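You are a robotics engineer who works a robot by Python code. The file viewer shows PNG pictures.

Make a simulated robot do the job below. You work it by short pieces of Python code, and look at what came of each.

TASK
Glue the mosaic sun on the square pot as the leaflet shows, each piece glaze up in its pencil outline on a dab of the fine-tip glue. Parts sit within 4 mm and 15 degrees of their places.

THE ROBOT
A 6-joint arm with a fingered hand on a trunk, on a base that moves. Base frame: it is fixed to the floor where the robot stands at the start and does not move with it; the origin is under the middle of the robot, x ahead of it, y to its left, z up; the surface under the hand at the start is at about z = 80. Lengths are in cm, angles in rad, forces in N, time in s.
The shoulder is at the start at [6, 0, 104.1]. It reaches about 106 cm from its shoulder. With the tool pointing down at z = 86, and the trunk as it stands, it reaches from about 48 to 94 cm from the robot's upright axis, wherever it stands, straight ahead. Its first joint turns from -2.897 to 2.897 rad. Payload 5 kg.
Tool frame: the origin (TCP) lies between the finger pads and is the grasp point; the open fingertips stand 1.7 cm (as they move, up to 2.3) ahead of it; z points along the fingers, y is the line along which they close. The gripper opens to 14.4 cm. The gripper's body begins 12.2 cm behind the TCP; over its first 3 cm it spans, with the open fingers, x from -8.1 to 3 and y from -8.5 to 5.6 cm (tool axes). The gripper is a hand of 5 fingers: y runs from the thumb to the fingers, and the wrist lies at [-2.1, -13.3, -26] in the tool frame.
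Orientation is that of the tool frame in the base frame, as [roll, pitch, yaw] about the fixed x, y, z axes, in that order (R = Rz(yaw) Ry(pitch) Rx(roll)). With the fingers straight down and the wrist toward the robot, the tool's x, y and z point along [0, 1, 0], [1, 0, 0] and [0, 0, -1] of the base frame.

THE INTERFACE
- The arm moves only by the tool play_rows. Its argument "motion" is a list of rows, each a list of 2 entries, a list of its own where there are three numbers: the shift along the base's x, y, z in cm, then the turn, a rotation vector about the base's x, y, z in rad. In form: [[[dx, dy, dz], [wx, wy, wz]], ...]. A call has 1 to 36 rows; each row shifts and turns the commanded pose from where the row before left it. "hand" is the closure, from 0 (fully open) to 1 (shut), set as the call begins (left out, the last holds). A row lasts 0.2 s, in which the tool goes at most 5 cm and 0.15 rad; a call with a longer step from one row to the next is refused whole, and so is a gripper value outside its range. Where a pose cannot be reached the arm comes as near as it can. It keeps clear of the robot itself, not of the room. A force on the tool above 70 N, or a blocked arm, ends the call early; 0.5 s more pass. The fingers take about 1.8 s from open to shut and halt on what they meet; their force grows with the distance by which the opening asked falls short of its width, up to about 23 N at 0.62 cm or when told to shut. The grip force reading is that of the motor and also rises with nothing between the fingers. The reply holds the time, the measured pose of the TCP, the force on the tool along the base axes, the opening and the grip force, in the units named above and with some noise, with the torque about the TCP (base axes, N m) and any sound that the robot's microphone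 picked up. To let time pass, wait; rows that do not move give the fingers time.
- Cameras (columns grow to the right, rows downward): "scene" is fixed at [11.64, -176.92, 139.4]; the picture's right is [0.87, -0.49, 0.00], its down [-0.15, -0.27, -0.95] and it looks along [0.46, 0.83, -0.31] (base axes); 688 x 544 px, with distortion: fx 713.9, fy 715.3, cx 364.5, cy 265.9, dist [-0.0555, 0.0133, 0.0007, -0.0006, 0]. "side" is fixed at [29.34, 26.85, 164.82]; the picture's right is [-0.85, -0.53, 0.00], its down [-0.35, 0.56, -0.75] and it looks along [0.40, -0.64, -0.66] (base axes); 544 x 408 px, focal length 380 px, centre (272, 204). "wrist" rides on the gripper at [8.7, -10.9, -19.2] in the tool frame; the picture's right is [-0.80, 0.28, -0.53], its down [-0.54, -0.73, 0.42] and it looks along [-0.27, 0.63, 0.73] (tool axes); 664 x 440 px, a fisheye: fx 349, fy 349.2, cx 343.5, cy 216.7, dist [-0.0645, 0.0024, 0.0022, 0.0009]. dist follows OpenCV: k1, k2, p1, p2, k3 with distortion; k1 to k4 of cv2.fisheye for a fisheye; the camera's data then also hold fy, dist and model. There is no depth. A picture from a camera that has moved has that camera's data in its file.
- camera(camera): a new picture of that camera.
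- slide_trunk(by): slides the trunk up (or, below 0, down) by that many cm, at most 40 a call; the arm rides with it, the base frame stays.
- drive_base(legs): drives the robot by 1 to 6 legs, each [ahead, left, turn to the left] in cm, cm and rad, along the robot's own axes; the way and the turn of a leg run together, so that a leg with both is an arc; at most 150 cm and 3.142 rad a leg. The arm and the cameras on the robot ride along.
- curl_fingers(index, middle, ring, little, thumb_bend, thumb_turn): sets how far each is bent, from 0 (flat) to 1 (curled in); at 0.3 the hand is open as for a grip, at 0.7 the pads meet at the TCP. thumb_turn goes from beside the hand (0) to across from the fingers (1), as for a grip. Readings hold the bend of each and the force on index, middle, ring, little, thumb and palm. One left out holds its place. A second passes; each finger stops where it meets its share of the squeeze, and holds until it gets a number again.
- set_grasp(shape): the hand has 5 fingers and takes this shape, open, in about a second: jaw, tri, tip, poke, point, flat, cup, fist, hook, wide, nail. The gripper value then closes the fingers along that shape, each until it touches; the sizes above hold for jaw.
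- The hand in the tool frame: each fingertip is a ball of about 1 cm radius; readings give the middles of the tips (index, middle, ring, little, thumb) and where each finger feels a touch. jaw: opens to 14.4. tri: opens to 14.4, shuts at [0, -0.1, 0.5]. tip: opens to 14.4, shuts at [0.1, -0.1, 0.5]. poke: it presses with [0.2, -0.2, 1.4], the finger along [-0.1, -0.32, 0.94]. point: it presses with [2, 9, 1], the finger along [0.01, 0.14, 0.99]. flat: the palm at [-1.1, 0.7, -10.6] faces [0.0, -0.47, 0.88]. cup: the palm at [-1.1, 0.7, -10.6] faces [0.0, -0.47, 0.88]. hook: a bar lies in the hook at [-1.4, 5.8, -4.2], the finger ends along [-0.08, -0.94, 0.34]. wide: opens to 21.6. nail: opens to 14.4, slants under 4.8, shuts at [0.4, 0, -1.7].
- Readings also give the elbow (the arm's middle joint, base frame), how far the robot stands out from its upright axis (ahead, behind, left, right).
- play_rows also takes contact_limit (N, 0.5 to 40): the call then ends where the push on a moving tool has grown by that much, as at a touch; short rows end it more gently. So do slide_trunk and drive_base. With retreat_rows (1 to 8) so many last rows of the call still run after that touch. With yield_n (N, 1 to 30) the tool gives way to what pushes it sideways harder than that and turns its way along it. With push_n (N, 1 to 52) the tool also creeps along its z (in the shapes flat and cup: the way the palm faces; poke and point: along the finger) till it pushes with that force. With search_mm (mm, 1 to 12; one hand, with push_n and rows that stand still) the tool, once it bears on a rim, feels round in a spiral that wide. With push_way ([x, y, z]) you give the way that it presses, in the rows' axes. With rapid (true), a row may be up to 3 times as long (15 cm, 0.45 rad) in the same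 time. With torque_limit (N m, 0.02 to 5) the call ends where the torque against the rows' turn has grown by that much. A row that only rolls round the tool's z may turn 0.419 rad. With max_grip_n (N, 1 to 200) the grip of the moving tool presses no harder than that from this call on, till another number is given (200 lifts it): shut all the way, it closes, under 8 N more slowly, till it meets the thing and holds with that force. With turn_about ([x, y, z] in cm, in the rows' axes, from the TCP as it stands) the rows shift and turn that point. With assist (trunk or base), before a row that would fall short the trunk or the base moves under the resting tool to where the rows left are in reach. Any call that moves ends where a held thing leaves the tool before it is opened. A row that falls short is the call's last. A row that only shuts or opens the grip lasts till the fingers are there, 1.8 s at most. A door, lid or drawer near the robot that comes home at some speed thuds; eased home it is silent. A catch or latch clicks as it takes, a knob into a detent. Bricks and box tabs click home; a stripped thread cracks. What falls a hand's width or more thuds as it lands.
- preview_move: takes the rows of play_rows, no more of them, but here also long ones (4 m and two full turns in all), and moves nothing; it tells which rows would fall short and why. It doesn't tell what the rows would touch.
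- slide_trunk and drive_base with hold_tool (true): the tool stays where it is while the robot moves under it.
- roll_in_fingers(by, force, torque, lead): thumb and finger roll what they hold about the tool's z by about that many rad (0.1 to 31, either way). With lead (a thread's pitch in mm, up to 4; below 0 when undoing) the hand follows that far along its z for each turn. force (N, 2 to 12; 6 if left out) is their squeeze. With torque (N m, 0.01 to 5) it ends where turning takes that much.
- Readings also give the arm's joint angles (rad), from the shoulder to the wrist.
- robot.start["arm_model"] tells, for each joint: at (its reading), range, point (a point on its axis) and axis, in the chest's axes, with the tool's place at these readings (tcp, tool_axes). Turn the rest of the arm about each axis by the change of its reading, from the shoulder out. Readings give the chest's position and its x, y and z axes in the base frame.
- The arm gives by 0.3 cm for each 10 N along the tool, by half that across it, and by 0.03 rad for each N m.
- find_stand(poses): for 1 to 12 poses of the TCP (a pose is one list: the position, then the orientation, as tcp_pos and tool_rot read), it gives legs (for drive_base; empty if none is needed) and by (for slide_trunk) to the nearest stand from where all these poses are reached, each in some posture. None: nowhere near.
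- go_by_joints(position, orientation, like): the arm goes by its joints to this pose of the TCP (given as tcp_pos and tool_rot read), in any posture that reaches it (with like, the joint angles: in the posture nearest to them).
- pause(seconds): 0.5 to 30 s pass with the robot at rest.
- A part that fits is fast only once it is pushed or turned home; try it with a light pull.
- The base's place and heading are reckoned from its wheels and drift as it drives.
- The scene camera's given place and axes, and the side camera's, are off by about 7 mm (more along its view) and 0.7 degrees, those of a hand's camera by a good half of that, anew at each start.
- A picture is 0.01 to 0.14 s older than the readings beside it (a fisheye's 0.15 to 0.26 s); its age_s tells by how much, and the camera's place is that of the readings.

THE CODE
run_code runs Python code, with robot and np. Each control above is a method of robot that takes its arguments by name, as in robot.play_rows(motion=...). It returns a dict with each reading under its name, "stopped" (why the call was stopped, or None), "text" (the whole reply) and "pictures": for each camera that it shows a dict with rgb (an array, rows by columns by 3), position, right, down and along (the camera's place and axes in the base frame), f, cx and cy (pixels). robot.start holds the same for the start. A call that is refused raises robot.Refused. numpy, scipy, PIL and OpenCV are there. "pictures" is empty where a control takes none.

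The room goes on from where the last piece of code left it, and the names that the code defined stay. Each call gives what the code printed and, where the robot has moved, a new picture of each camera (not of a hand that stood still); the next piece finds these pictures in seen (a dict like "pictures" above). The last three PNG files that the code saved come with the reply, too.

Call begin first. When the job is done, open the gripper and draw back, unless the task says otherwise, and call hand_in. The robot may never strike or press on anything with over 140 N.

Request:
begin()

```text
The code runs in /workdir/runs/start0.
clock: 0.0
tcp_pos: [50.82, -17.86, 115.51]
tool_rot: [-3.14, 0.001, 1.573]
force: [-0.8, 0.1, 0.1]
ft_torque: [0.02, 0.0, 0.01]
width: 14.36
finger_force: 0.0
shape: jaw
bend: [0.3, 0.3, 0.3, 0.3, 0.3, 0.97]
finger forces: [0.0, 0.0, 0.1, 0.0, 0.1, 0.0]
fingertips: [[0.9, 8.09, 0.43], [-1.67, 8.2, 0.58], [-3.92, 8.34, -0.01], [-6.05, 8.01, -2.66], [0.0, -8.28, 0.31]]
joint angles: [0.567, -0.22, 0.0, 1.834, 0.075, 1.171, -1.012]
elbow: [2.92, 2.17, 139.44]
trunk travel left (down, up): [-45.0, 14.0]
robot x, y, heading: [-0.12, 0.06, -0.002]
stands out: [61.6, 31.9, 31.9, 31.9]
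chest position: [-0.01, -0.13, 104.1]
chest axes: [[1.0, 0.0, -0.0004], [0.0, 1.0, 0.0], [0.0004, 0.0, 1.0]]
at 0 s; pictures: scene, wrist, side
```

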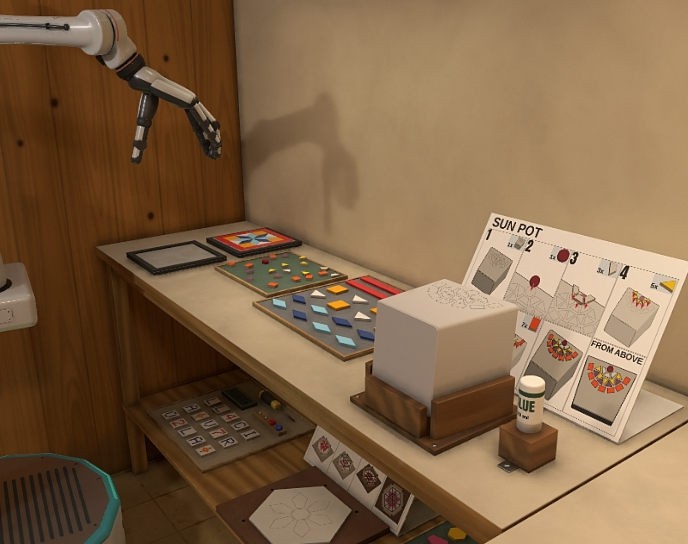

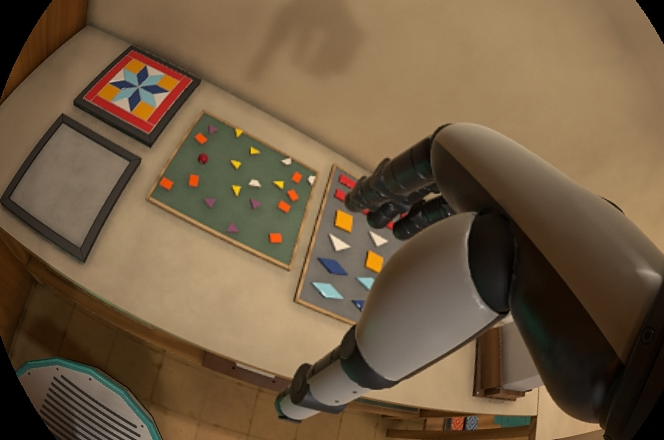

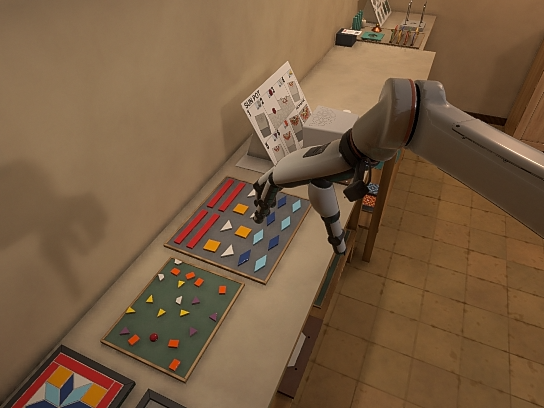

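```python
from PIL import Image
import cv2, time
print(robot.start.keys())
print(robot.start['arm_model'])
P=robot.start['pictures']
for k,v in P.items():
    print(k,{a:b for a,b in v.items() if a!='rgb'})
def crop(p,box,s,name):
    im=Image.fromarray(p['rgb'] if isinstance(p,dict) else p).crop(box)
    im=im.resize((int(im.width*s),int(im.height*s)),Image.LANCZOS); im.save(name)
crop(P['scene'],(440,190,688,490),4,'a.png')
crop(P['scene'],(200,220,440,380),5,'b.png')
crop(P['wrist'],(130,90,400,330),4,'c.png')
```

```text
dict_keys(['stopped', 'text', 'clock', 'tcp_pos', 'tool_rot', 'force', 'ft_torque', 'width', 'finger_force', 'shape', 'bend', 'finger forces', 'fingertips', 'joint angles', 'elbow', 'trunk travel left (down, up)', 'robot x, y, heading', 'stands out', 'chest position', 'chest axes', 'pictures', 'arm_model'])
{'at': [0.56671, -0.22026, 0.0, 1.83504, 0.07453, 1.17042, -1.01229], 'range': [[-2.86234, 2.86234], [-1.46608, 2.05949], [0.0, 0.0], [0.03491, 2.56563], [-2.86234, 2.86234], [-2.86234, 2.86234], [-3.00197, 3.00197]], 'point': [[5.97, 0.0, -17.14], [5.96, 0.0, 0.03], [4.0, 1.24, 10.38], [2.65, 2.1, 35.4], [13.86, -5.04, 38.74], [37.37, -20.0, 37.51], [41.59, -20.0, 31.93]], 'axis': [[0.0004, 0.0, -1.0], [0.5369, 0.8437, 0.0002], [0.0, 0.0, 0.0], [0.5369, 0.8437, 0.0002], [0.8429, -0.5364, -0.0438], [0.8876, 0.4587, 0.0427], [0.602, -0.0001, -0.7985]], 'slides': [False, False, False, False, False, False, False], 'tcp': [50.71, -17.87, 11.5], 'tool_axes': [[0.0002, 1.0, 0.0], [1.0, -0.0002, 0.0003], [0.0003, 0.0, -1.0]]}
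scene {'position': array([  11.64, -176.92,  139.4 ]), 'right': array([ 0.8729, -0.488 ,  0.    ]), 'down': array([-0.1507, -0.2696, -0.9511]), 'along': array([ 0.4641,  0.8302, -0.3089]), 'f': 713.9, 'cx': 364.5, 'cy': 265.9, 'fy': 715.3, 'dist': array([-0.0555,  0.0133,  0.0007, -0.0006,  0.    ]), 'model': 'radial', 'age_s': 0.091}
wrist {'position': array([ 40.17,  -9.22, 134.55]), 'right': array([ 0.2845, -0.7956,  0.5349]), 'down': array([-0.7259, -0.5432, -0.4219]), 'along': array([ 0.6263, -0.2682, -0.732 ]), 'f': 349.0, 'cx': 343.5, 'cy': 216.7, 'fy': 349.2, 'dist': array([-0.0645,  0.0024,  0.0022,  0.0009]), 'model': 'fisheye', 'age_s': 0.175}
side {'position': array([ 29.34,  26.85, 164.82]), 'right': array([-0.8501, -0.5266,  0.    ]), 'down': array([-0.3471,  0.5604, -0.752 ]), 'along': array([ 0.396 , -0.6393, -0.6592]), 'f': 380.1, 'cx': 272.0, 'cy': 204.0, 'age_s': 0.092}
at 0 s; pictures: a.png, b.png, c.png
```

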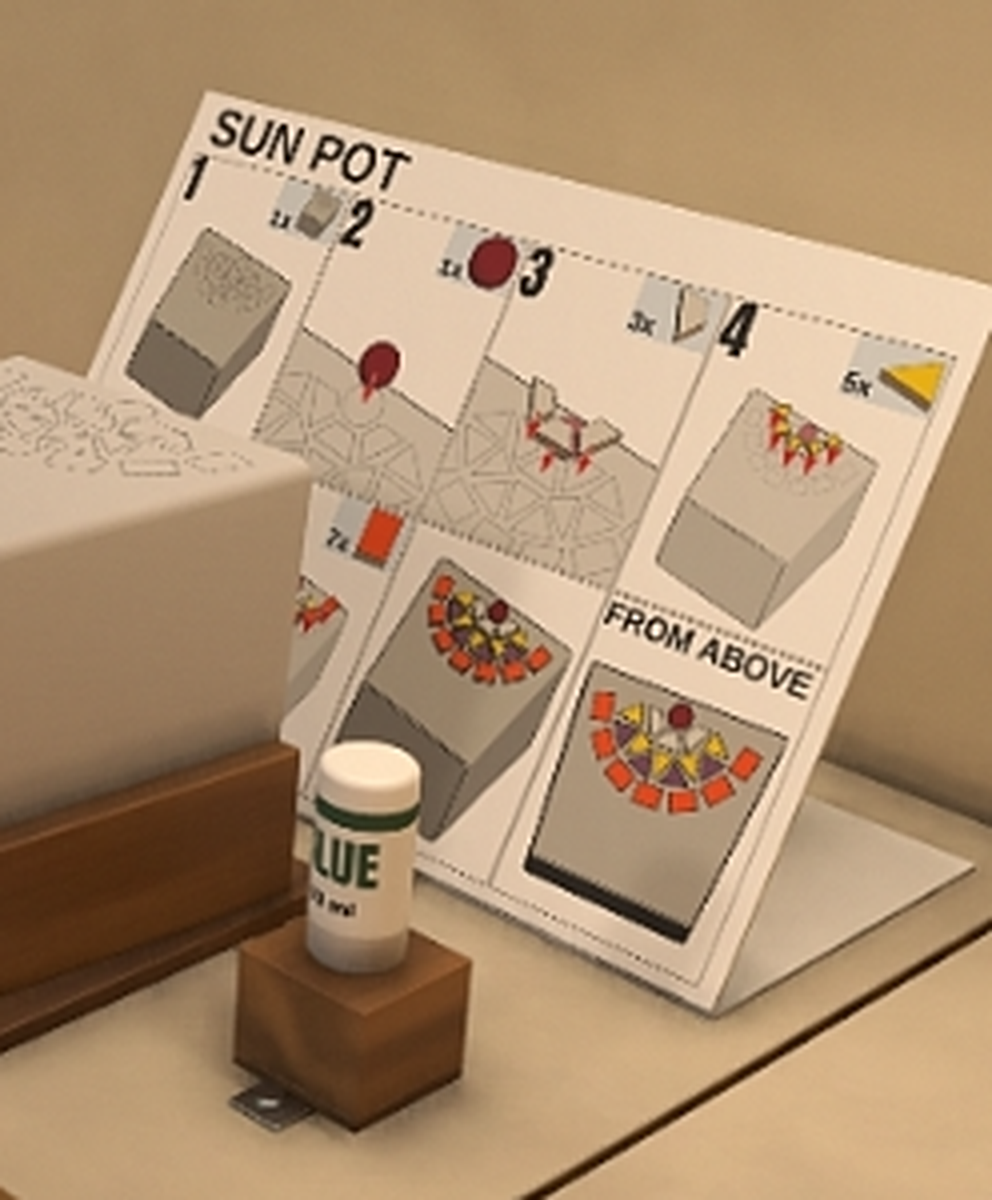

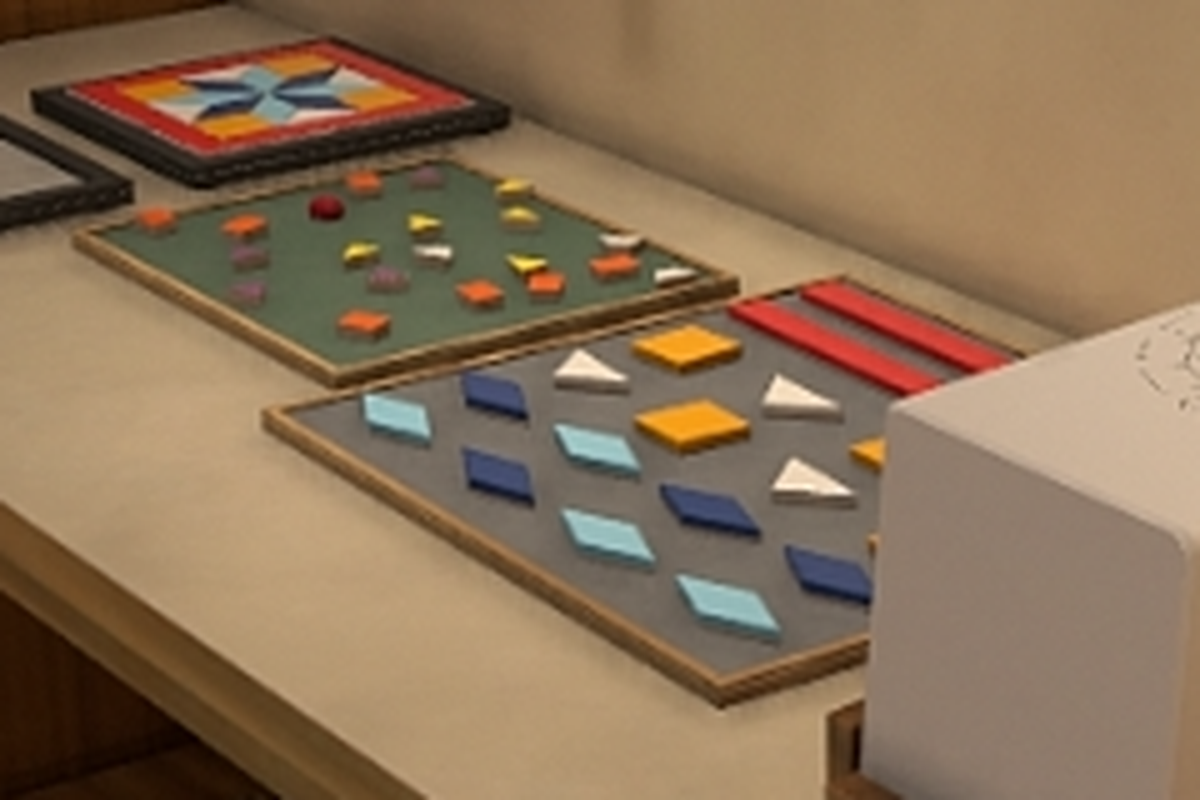

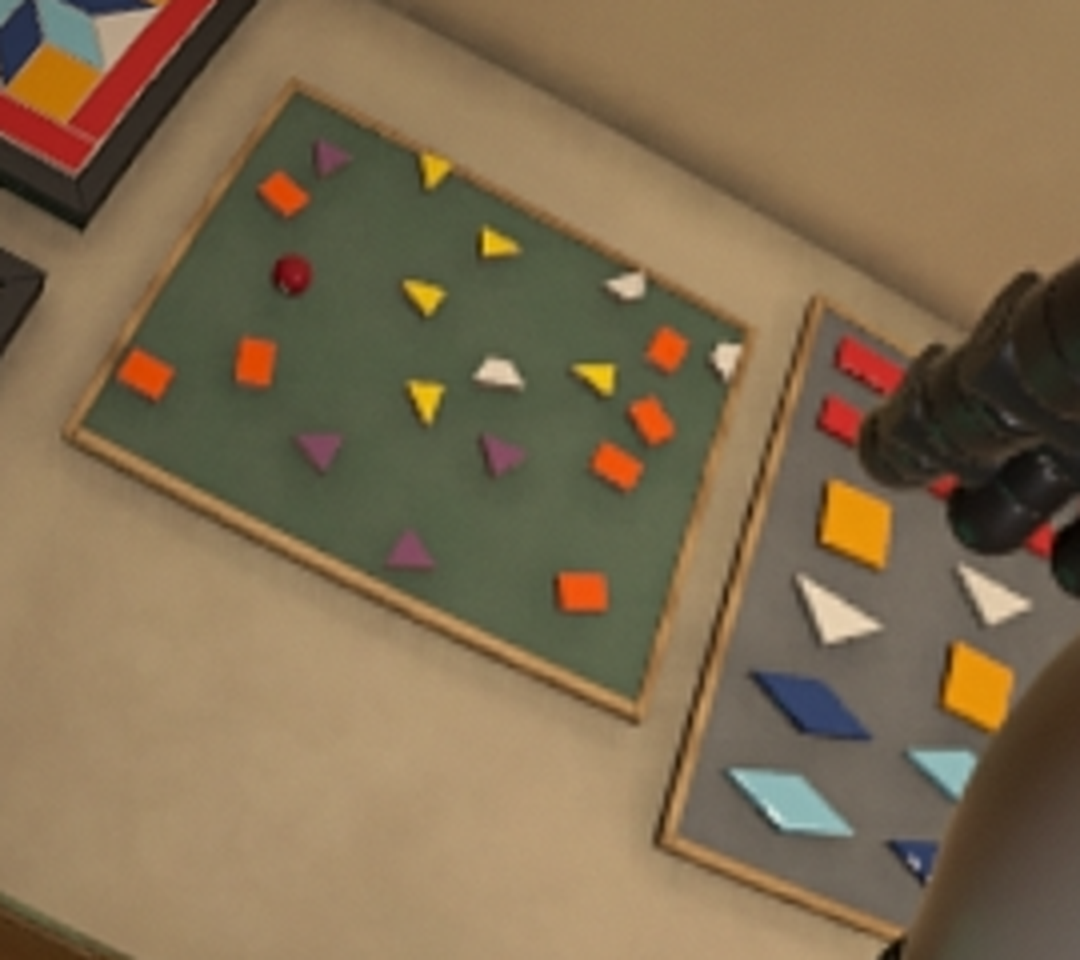

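```python
from scipy.spatial.transform import Rotation as Rot
np.set_printoptions(precision=3,suppress=True,linewidth=160)
def Kof(p): return np.array([[p['f'],0,p['cx']],[0,p.get('fy',p['f']),p['cy']],[0,0,1.]])
def Rc(p):
    M=np.array([p['right'],p['down'],p['along']],float).T
    u,s,vt=np.linalg.svd(M); return u@vt
def rays(p,uv):
    uv=np.array(uv,float).reshape(-1,1,2); K=Kof(p); m=p.get('model')
    if m=='fisheye': n=cv2.fisheye.undistortPoints(uv,K,np.array(p['dist'],float)[:4])
    elif m=='radial': n=cv2.undistortPoints(uv,K,np.array(p['dist'],float))
    else: n=cv2.undistortPoints(uv,K,None)
    n=n.reshape(-1,2); d=np.c_[n,np.ones(len(n))]@Rc(p).T
    return d/np.linalg.norm(d,axis=1)[:,None]
def onz(p,uv,z):
    d=rays(p,uv); o=np.array(p['position'],float)
    return o+d*((z-o[2])/d[:,2])[:,None]
def proj(p,X):
    X=np.array(X,float).reshape(-1,3); c=(X-p['position'])@Rc(p); m=p.get('model')
    if m=='fisheye':
        r=np.hypot(c[:,0],c[:,1]); th=np.arctan2(r,c[:,2]); k=p['dist']
        td=th*(1+k[0]*th**2+k[1]*th**4+k[2]*th**6+k[3]*th**8); s=td/np.maximum(r,1e-12)
        x,y=c[:,0]*s,c[:,1]*s
    else:
        x,y=c[:,0]/c[:,2],c[:,1]/c[:,2]
        if m=='radial':
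            k1,k2,p1,p2,k3=p['dist']; r2=x*x+y*y; f=1+k1*r2+k2*r2**2+k3*r2**3
            x,y=x*f+2*p1*x*y+p2*(r2+2*x*x), y*f+p1*(r2+2*y*y)+2*p2*x*y
    return np.c_[p['f']*x+p['cx'],p.get('fy',p['f'])*y+p['cy']]
def tri(obs):
    A=np.zeros((3,3));b=np.zeros(3)
    for p,uv in obs:
        d=rays(p,uv)[0]; M=np.eye(3)-np.outer(d,d); A+=M; b+=M@p['position']
    X=np.linalg.solve(A,b)
    return X,[ (proj(p,X)[0]-uv).round(1) for p,uv in obs]
S,D,W=P['scene'],P['side'],P['wrist']
print('green corners',onz(W,[(203,110),(317,172),(289,269),(147,198)],80.5))
print(tri([(W,(203,159)),(S,(265,261)),(D,(153,337))]))
print('pot corner',onz(S,[(378,301),(440,328),(518,307),(446,279)],97))
print('glue',onz(S,[(527,473),(499,456),(556,458)],80))
print('cradle',onz(S,[(350,398),(434,453)],80))
print('leaflet',onz(S,[(618,443),(683,406)],80))
print('table',onz(S,[(97,247),(245,221),(484,543),(686,423)],80))
crop(D,(220,50,400,200),6,'a.png')
```

```text
green corners [[ 88.84    8.725  80.5  ]
 [ 92.692 -19.535  80.5  ]
 [ 68.999 -22.986  80.5  ]
 [ 65.133   5.239  80.5  ]]
(array([79.406,  1.358, 79.535]), [array([1.7, 0.4]), array([-0.8,  0.1]), array([-0.9,  0.7])])
pot corner [[ 68.072 -80.598  97.   ]
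 [ 70.49  -95.148  97.   ]
 [ 86.69  -94.206  97.   ]
 [ 84.548 -76.932  97.   ]]
glue [[  74.506 -112.1     80.   ]
 [  73.811 -106.691   80.   ]
 [  80.815 -111.324   80.   ]]
cradle [[  62.917  -80.094   80.   ]
 [  65.86  -101.244   80.   ]]
leaflet [[  92.013 -113.065   80.   ]
 [ 110.618 -110.518   80.   ]]
table [[  40.715   37.135   80.   ]
 [  89.689   44.633   80.   ]
 [  59.879 -120.868   80.   ]
 [ 106.277 -114.457   80.   ]]
at 0 s; pictures: a.png
```

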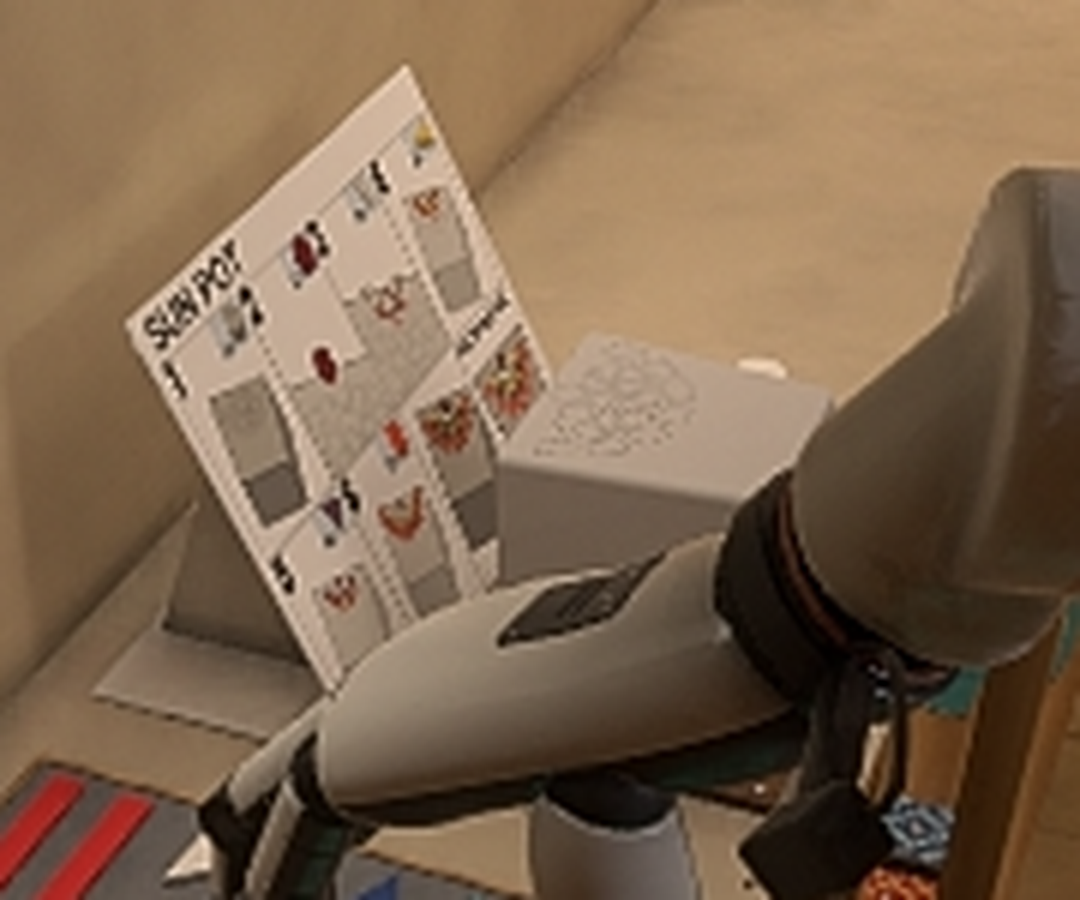

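```python
last=robot.drive_base(legs=[[0,0,0.12],[4,-58,0]])
print(last['text'])
```

```text
clock: 3.9
tcp_pos: [63.36, -67.88, 115.63]
tool_rot: [3.141, 0.0, 1.687]
force: [-0.1, 0.0, -0.2]
ft_torque: [-0.04, 0.04, 0.0]
width: 14.36
finger_force: 0.1
shape: jaw
bend: [0.3, 0.3, 0.3, 0.3, 0.3, 0.97]
finger forces: [0.0, 0.0, 0.0, 0.0, 0.0, 0.0]
fingertips: [[0.9, 8.09, 0.43], [-1.67, 8.2, 0.58], [-3.92, 8.34, -0.01], [-6.05, 8.01, -2.66], [0.0, -8.28, 0.31]]
joint angles: [0.567, -0.22, 0.0, 1.834, 0.075, 1.173, -1.012]
elbow: [13.13, -53.78, 139.58]
trunk travel left (down, up): [-45.0, 14.0]
robot x, y, heading: [10.89, -56.03, 0.12]
stands out: [61.5, 31.9, 31.9, 31.9]
chest position: [10.81, -56.04, 104.19]
chest axes: [[0.9931, 0.1173, -0.0003], [-0.1173, 0.9931, -0.0003], [0.0003, 0.0004, 1.0]]
at 4 s; pictures: scene, wrist, side
```

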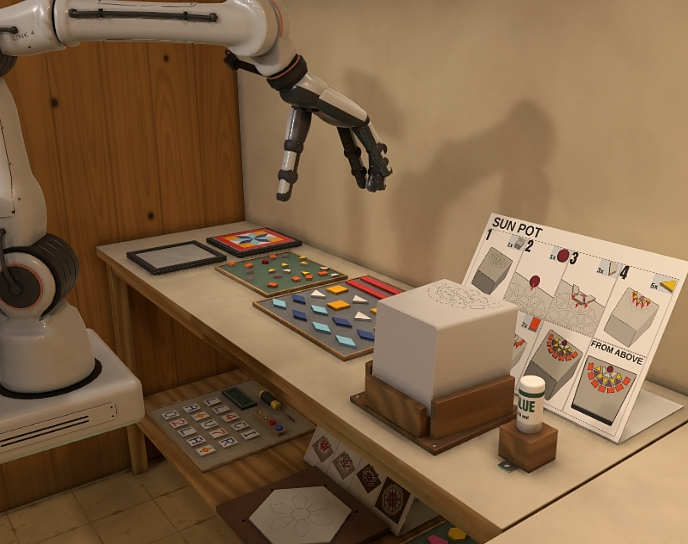

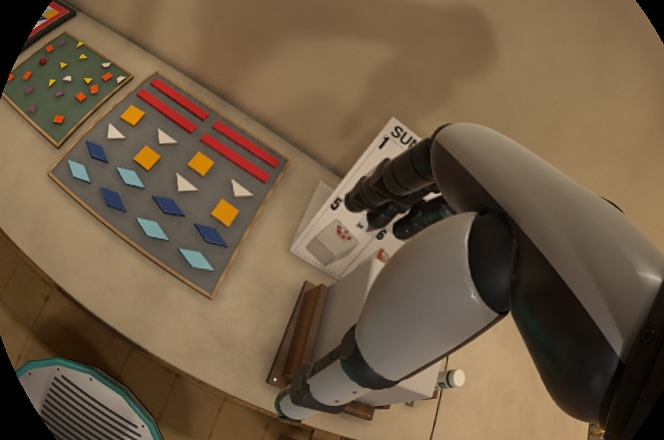

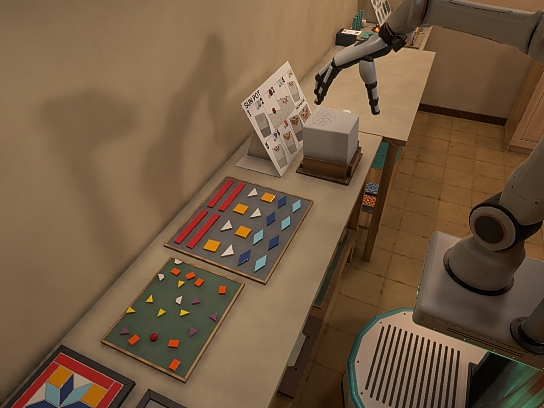

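```python
S,D,W=seen['scene'],seen['side'],seen['wrist']
print('leaf TL',tri([(S,(492,213)),(D,(240.5,104)),(W,(394,117))]))
print('pot FL',tri([(S,(378,301)),(W,(359,360))]))
print('pot BL',tri([(S,(446,279)),(D,(303,126)),(W,(373,258))]))
print('glue top',tri([(S,(532,381)),(D,(347,111)),(W,(457,378))]))
print('leaf BL',tri([(D,(281,178)),(W,(338,281))]))
def Rof(r): return Rot.from_euler('xyz',r['tool_rot']).as_matrix()
def Rdown(yaw):  # yaw=0: tool y along base +x
    return Rot.from_euler('z',yaw).as_matrix()@np.array([[0,1,0],[1,0,0],[0,0,-1.]])
def state():
    global last
    last=robot.pause(seconds=0.5); return last
def rows_to(p0,R0,p1,R1,step=4.0,astep=0.13,nmin=1):
    d=np.array(p1,float)-p0; w=Rot.from_matrix(R1@R0.T).as_rotvec()
    n=int(max(nmin,np.ceil(np.linalg.norm(d)/step),np.ceil(np.linalg.norm(w)/astep)))
    return [[(d/n).tolist(),(w/n).tolist()] for _ in range(n)]
def brief(r):
    print('t',r['clock'],'p',np.array(r['tcp_pos']),'rot',np.array(r['tool_rot']),'F',r['force'],'w',r['width'],'gf',r['finger_force'],'stop',r['stopped'])
print(last.keys())
print(last['tcp_pos'])
for i in range(5):
    r=robot.pause(seconds=0.5); print(r['tcp_pos'],r['tool_rot'],r['joint angles'],r['robot x, y, heading'],r['chest position'])
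c=robot.camera(camera='wrist'); print(c['text']); print(c['pictures']['wrist']['position'])
```

```text
leaf TL (array([101.271, -67.885, 105.609]), [array([-2.5, -1. ]), array([-1.9,  0.5]), array([3.2, 3.7])])
pot FL (array([ 67.533, -81.431,  97.347]), [array([-0.3,  0.2]), array([ 0.3, -0.2])])
pot BL (array([ 82.6  , -78.231,  97.578]), [array([-4.6,  0.7]), array([-2.2,  1.2]), array([7.1, 1.9])])
glue top (array([  77.501, -107.654,   91.563]), [array([-3.8,  1.9]), array([-0.9,  1.3]), array([ 5.1, -0.7])])
leaf BL (array([ 94.415, -84.83 ,  66.707]), [array([-0.8, -0.8]), array([-1.2,  1.6])])
dict_keys(['stopped', 'text', 'clock', 'tcp_pos', 'tool_rot', 'force', 'ft_torque', 'width', 'finger_force', 'shape', 'bend', 'finger forces', 'fingertips', 'joint angles', 'elbow', 'trunk travel left (down, up)', 'robot x, y, heading', 'stands out', 'chest position', 'chest axes', 'pictures'])
[63.36, -67.88, 115.63]
[63.37, -67.92, 115.61] [-3.14, 0.0, 1.687] [0.567, -0.22, 0.0, 1.834, 0.073, 1.171, -1.012] [10.9, -56.03, 0.12] [10.82, -56.07, 104.19]
[63.38, -67.92, 115.61] [3.141, 0.0, 1.687] [0.567, -0.22, 0.0, 1.834, 0.073, 1.171, -1.012] [10.9, -56.03, 0.12] [10.83, -56.07, 104.19]
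[63.38, -67.92, 115.61] [-3.14, 0.0, 1.687] [0.567, -0.22, 0.0, 1.834, 0.073, 1.171, -1.012] [10.9, -56.03, 0.12] [10.83, -56.07, 104.19]
[63.38, -67.92, 115.61] [3.141, 0.0, 1.687] [0.567, -0.22, 0.0, 1.834, 0.073, 1.171, -1.012] [10.9, -56.03, 0.12] [10.83, -56.07, 104.19]
[63.38, -67.92, 115.61] [-3.14, 0.0, 1.687] [0.567, -0.22, 0.0, 1.834, 0.073, 1.171, -1.012] [10.9, -56.03, 0.12] [10.82, -56.07, 104.19]
taken
[ 51.64 -60.54 134.6 ]
at 6 s; pictures: scene, wrist, side
```

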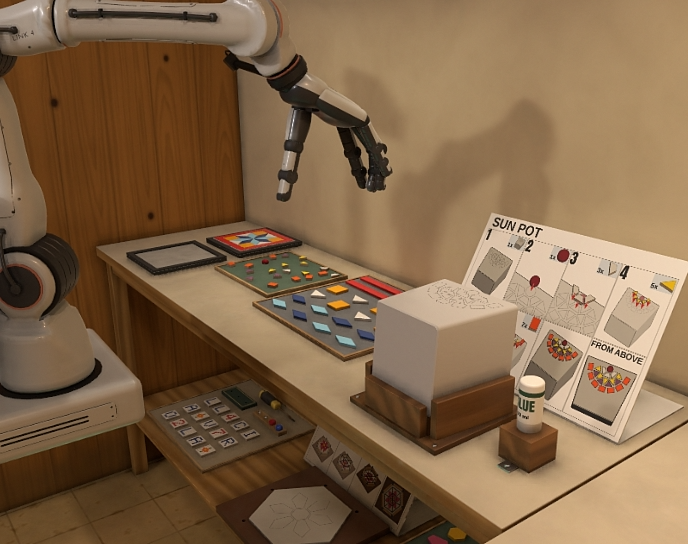

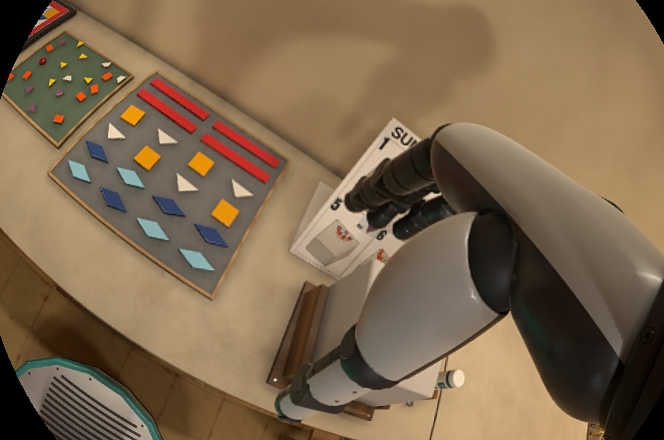

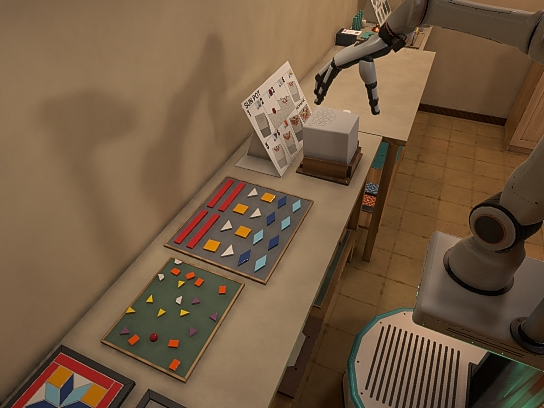

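```python
def move(p,R=None,hand=None,step=4.0,astep=0.13,nmin=1,tail=0,**kw):
    global last
    p0=np.array(last['tcp_pos']);R0=Rof(last)
    if R is None: R=R0
    rows=rows_to(p0,R0,p,R,step,astep,nmin)+[[[0,0,0],[0,0,0]]]*tail
    for i in range(0,len(rows),36):
        a=dict(kw)
        if hand is not None: a['hand']=hand
        last=robot.play_rows(motion=rows[i:i+36],**a)
        if last['stopped']: print('STOPPED',last['stopped']); break
    return last
def snap(cam='wrist'):
    return robot.camera(camera=cam)['pictures'][cam]
last=robot.set_grasp(shape='nail'); print(last['text'])
move([72,-104,114],Rdown(0.12),hand=0.8); print(last['text'])
print(last['pictures'].keys())
```

```text
clock: 7.4
tcp_pos: [63.36, -67.92, 115.63]
tool_rot: [3.141, 0.0, 1.687]
force: [-0.6, 0.5, 0.3]
ft_torque: [0.0, -0.02, -0.02]
width: 13.99
finger_force: 0.0
shape: nail
bend: [0.32, 0.9, 0.92, 0.93, 0.31, 0.97]
finger forces: [0.0, 0.0, 0.0, 0.0, 0.0, 0.0]
fingertips: [[-0.03, 7.62, 0.49], [-1.31, -0.44, -6.09], [-3.62, -1.12, -7.16], [-5.18, -1.29, -8.1], [0.0, -8.28, 0.31]]
joint angles: [0.567, -0.222, 0.0, 1.836, 0.073, 1.169, -1.011]
elbow: [13.16, -53.73, 139.62]
trunk travel left (down, up): [-45.0, 14.0]
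robot x, y, heading: [10.9, -56.03, 0.12]
stands out: [59.7, 31.9, 31.9, 31.9]
chest position: [10.82, -56.07, 104.19]
chest axes: [[0.9931, 0.1173, -0.0003], [-0.1173, 0.9931, 0.0], [0.0003, 0.0, 1.0]]
clock: 10.7
tcp_pos: [71.71, -103.86, 114.1]
tool_rot: [-3.14, -0.002, 1.687]
force: [-0.6, 0.4, 0.5]
ft_torque: [0.01, -0.03, -0.02]
width: 2.85
finger_force: 0.0
shape: nail
bend: [0.71, 0.93, 0.95, 0.96, 0.48, 1.0]
finger forces: [0.1, 0.0, 0.1, 0.0, 0.1, 0.0]
fingertips: [[0.32, 2.5, -1.62], [-1.31, -0.47, -6.66], [-3.54, -1.0, -7.78], [-5.21, -1.21, -8.79], [0.31, -2.56, -1.78]]
joint angles: [1.009, 0.815, 0.0, 0.487, -0.016, 1.778, -1.513]
elbow: [34.37, -77.65, 125.32]
joints allow a turn about the tool's z of: [1.92, 0.0]
trunk travel left (down, up): [-45.0, 14.0]
robot x, y, heading: [10.89, -56.03, 0.12]
stands out: [63.4, 31.9, 31.9, 63.5]
chest position: [10.77, -56.22, 104.09]
chest axes: [[0.9931, 0.1173, -0.0008], [-0.1173, 0.9931, 0.0013], [0.0009, -0.0012, 1.0]]
dict_keys([])
at 11 s; pictures: scene, wrist, side
```

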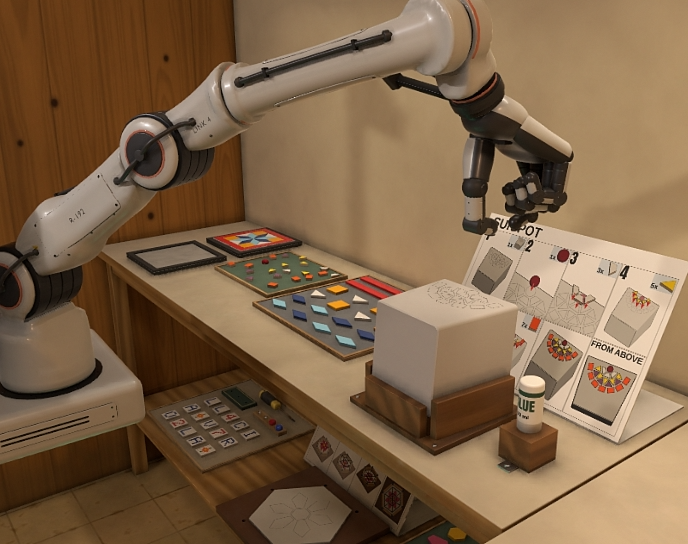

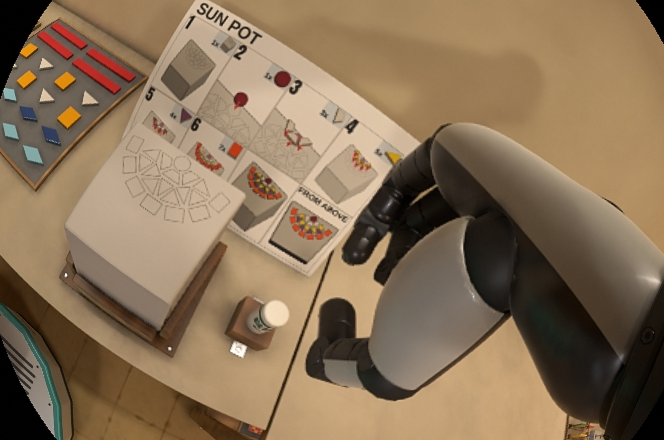

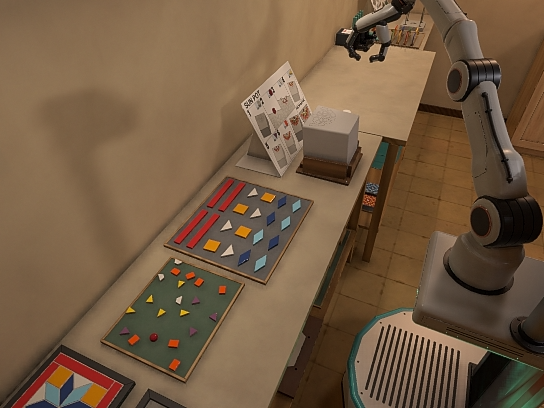

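```python
W=seen['wrist']; W1=W
crop(W,(120,0,420,290),4,'a.png')
crop(W,(100,120,260,240),7,'b.png')
crop(W,(210,280,370,400),6,'c.png')
```

```text
at 11 s; pictures: a.png, b.png, c.png
```

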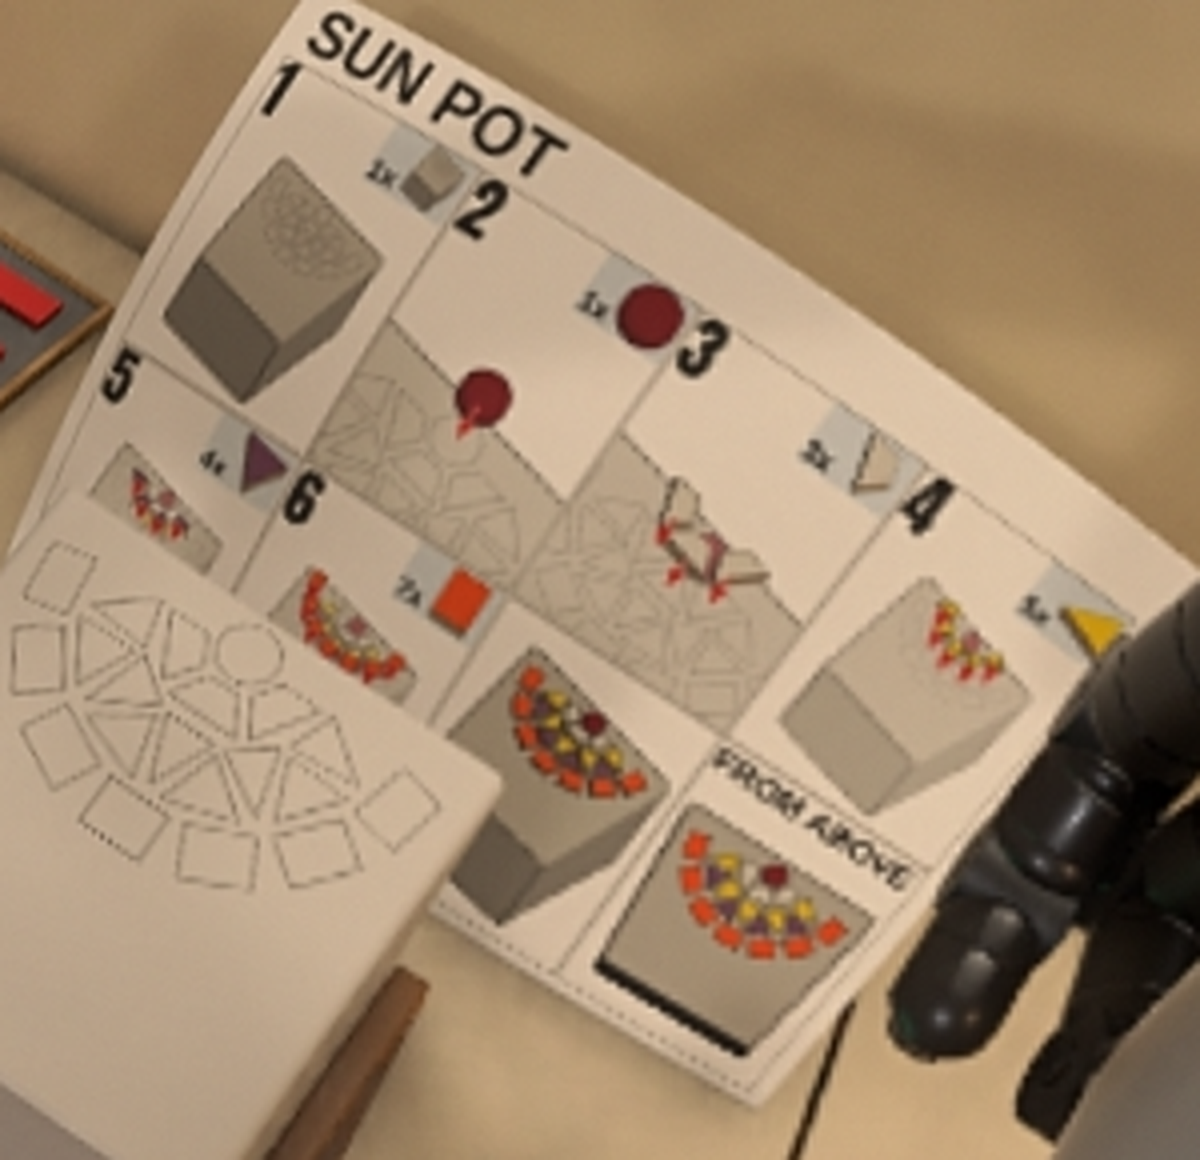

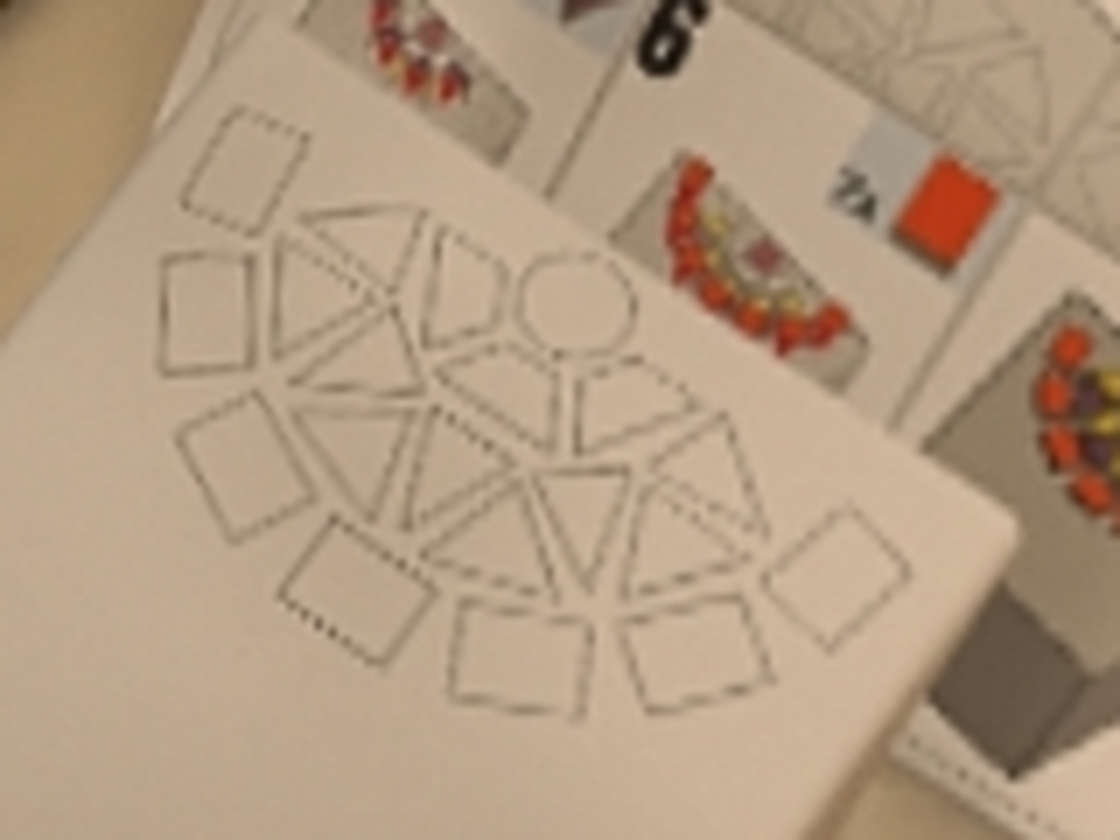

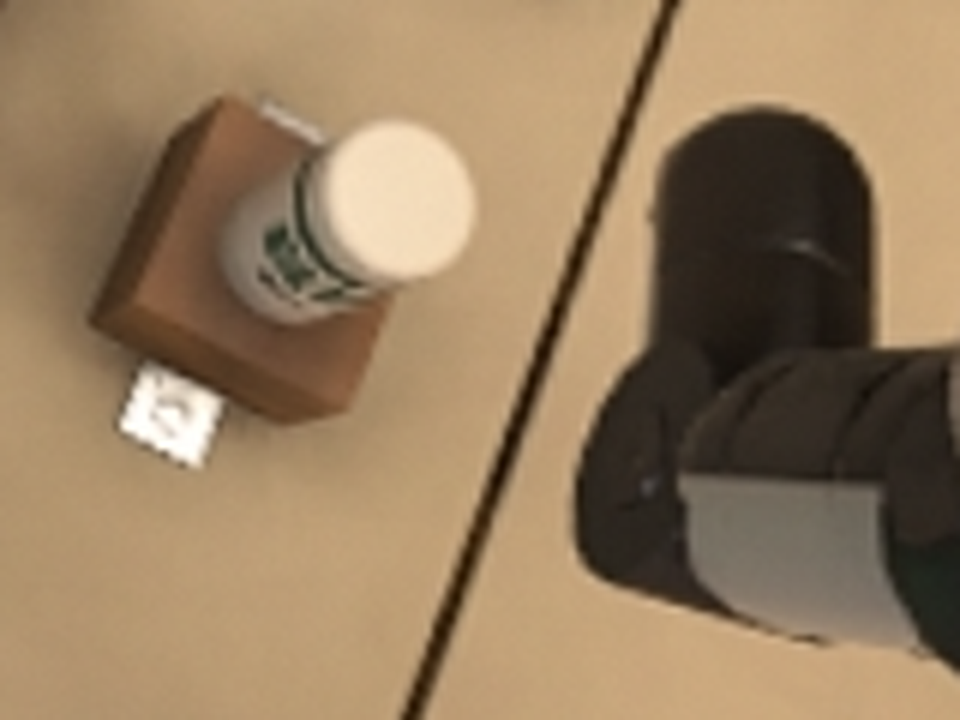

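```python
ims=[];ims2=[]
Z=[[0,0,0],[0,0,0]]
for h in [0.65,0.8,0.88,1.0]:
    last=robot.play_rows(motion=[Z]*4,hand=h,max_grip_n=5)
    print(h,last['width'],last['fingertips'][0],last['fingertips'][4],last['bend'],last['finger_force'])
    ims.append(np.array(Image.fromarray(snap('scene')['rgb']).crop((440,140,580,250)).resize((700,550),Image.LANCZOS)))
    ims2.append(np.array(Image.fromarray(snap('wrist')['rgb']).crop((280,200,440,400)).resize((480,600),Image.LANCZOS)))
Image.fromarray(np.vstack([np.hstack(ims[:2]),np.hstack(ims[2:])])).save('a.png')
Image.fromarray(np.hstack(ims2)).save('b.png')
```

```text
0.65 5.0 [0.12, 3.62, -1.48] [0.15, -3.63, -1.63] [0.64, 0.93, 0.95, 0.96, 0.47, 1.0] 0.0
0.8 3.0 [0.3, 2.49, -1.58] [0.27, -2.58, -1.87] [0.71, 0.93, 0.95, 0.96, 0.48, 1.0] 0.0
0.88 1.85 [0.44, 1.96, -1.66] [0.25, -1.98, -1.84] [0.73, 0.93, 0.95, 0.96, 0.5, 1.0] 0.1
1.0 0.0 [0.41, 0.71, -1.59] [0.3, -1.01, -1.77] [0.75, 0.98, 1.0, 1.0, 0.57, 1.0] 4.6
at 18 s; pictures: scene, wrist, side, a.png, b.png
```

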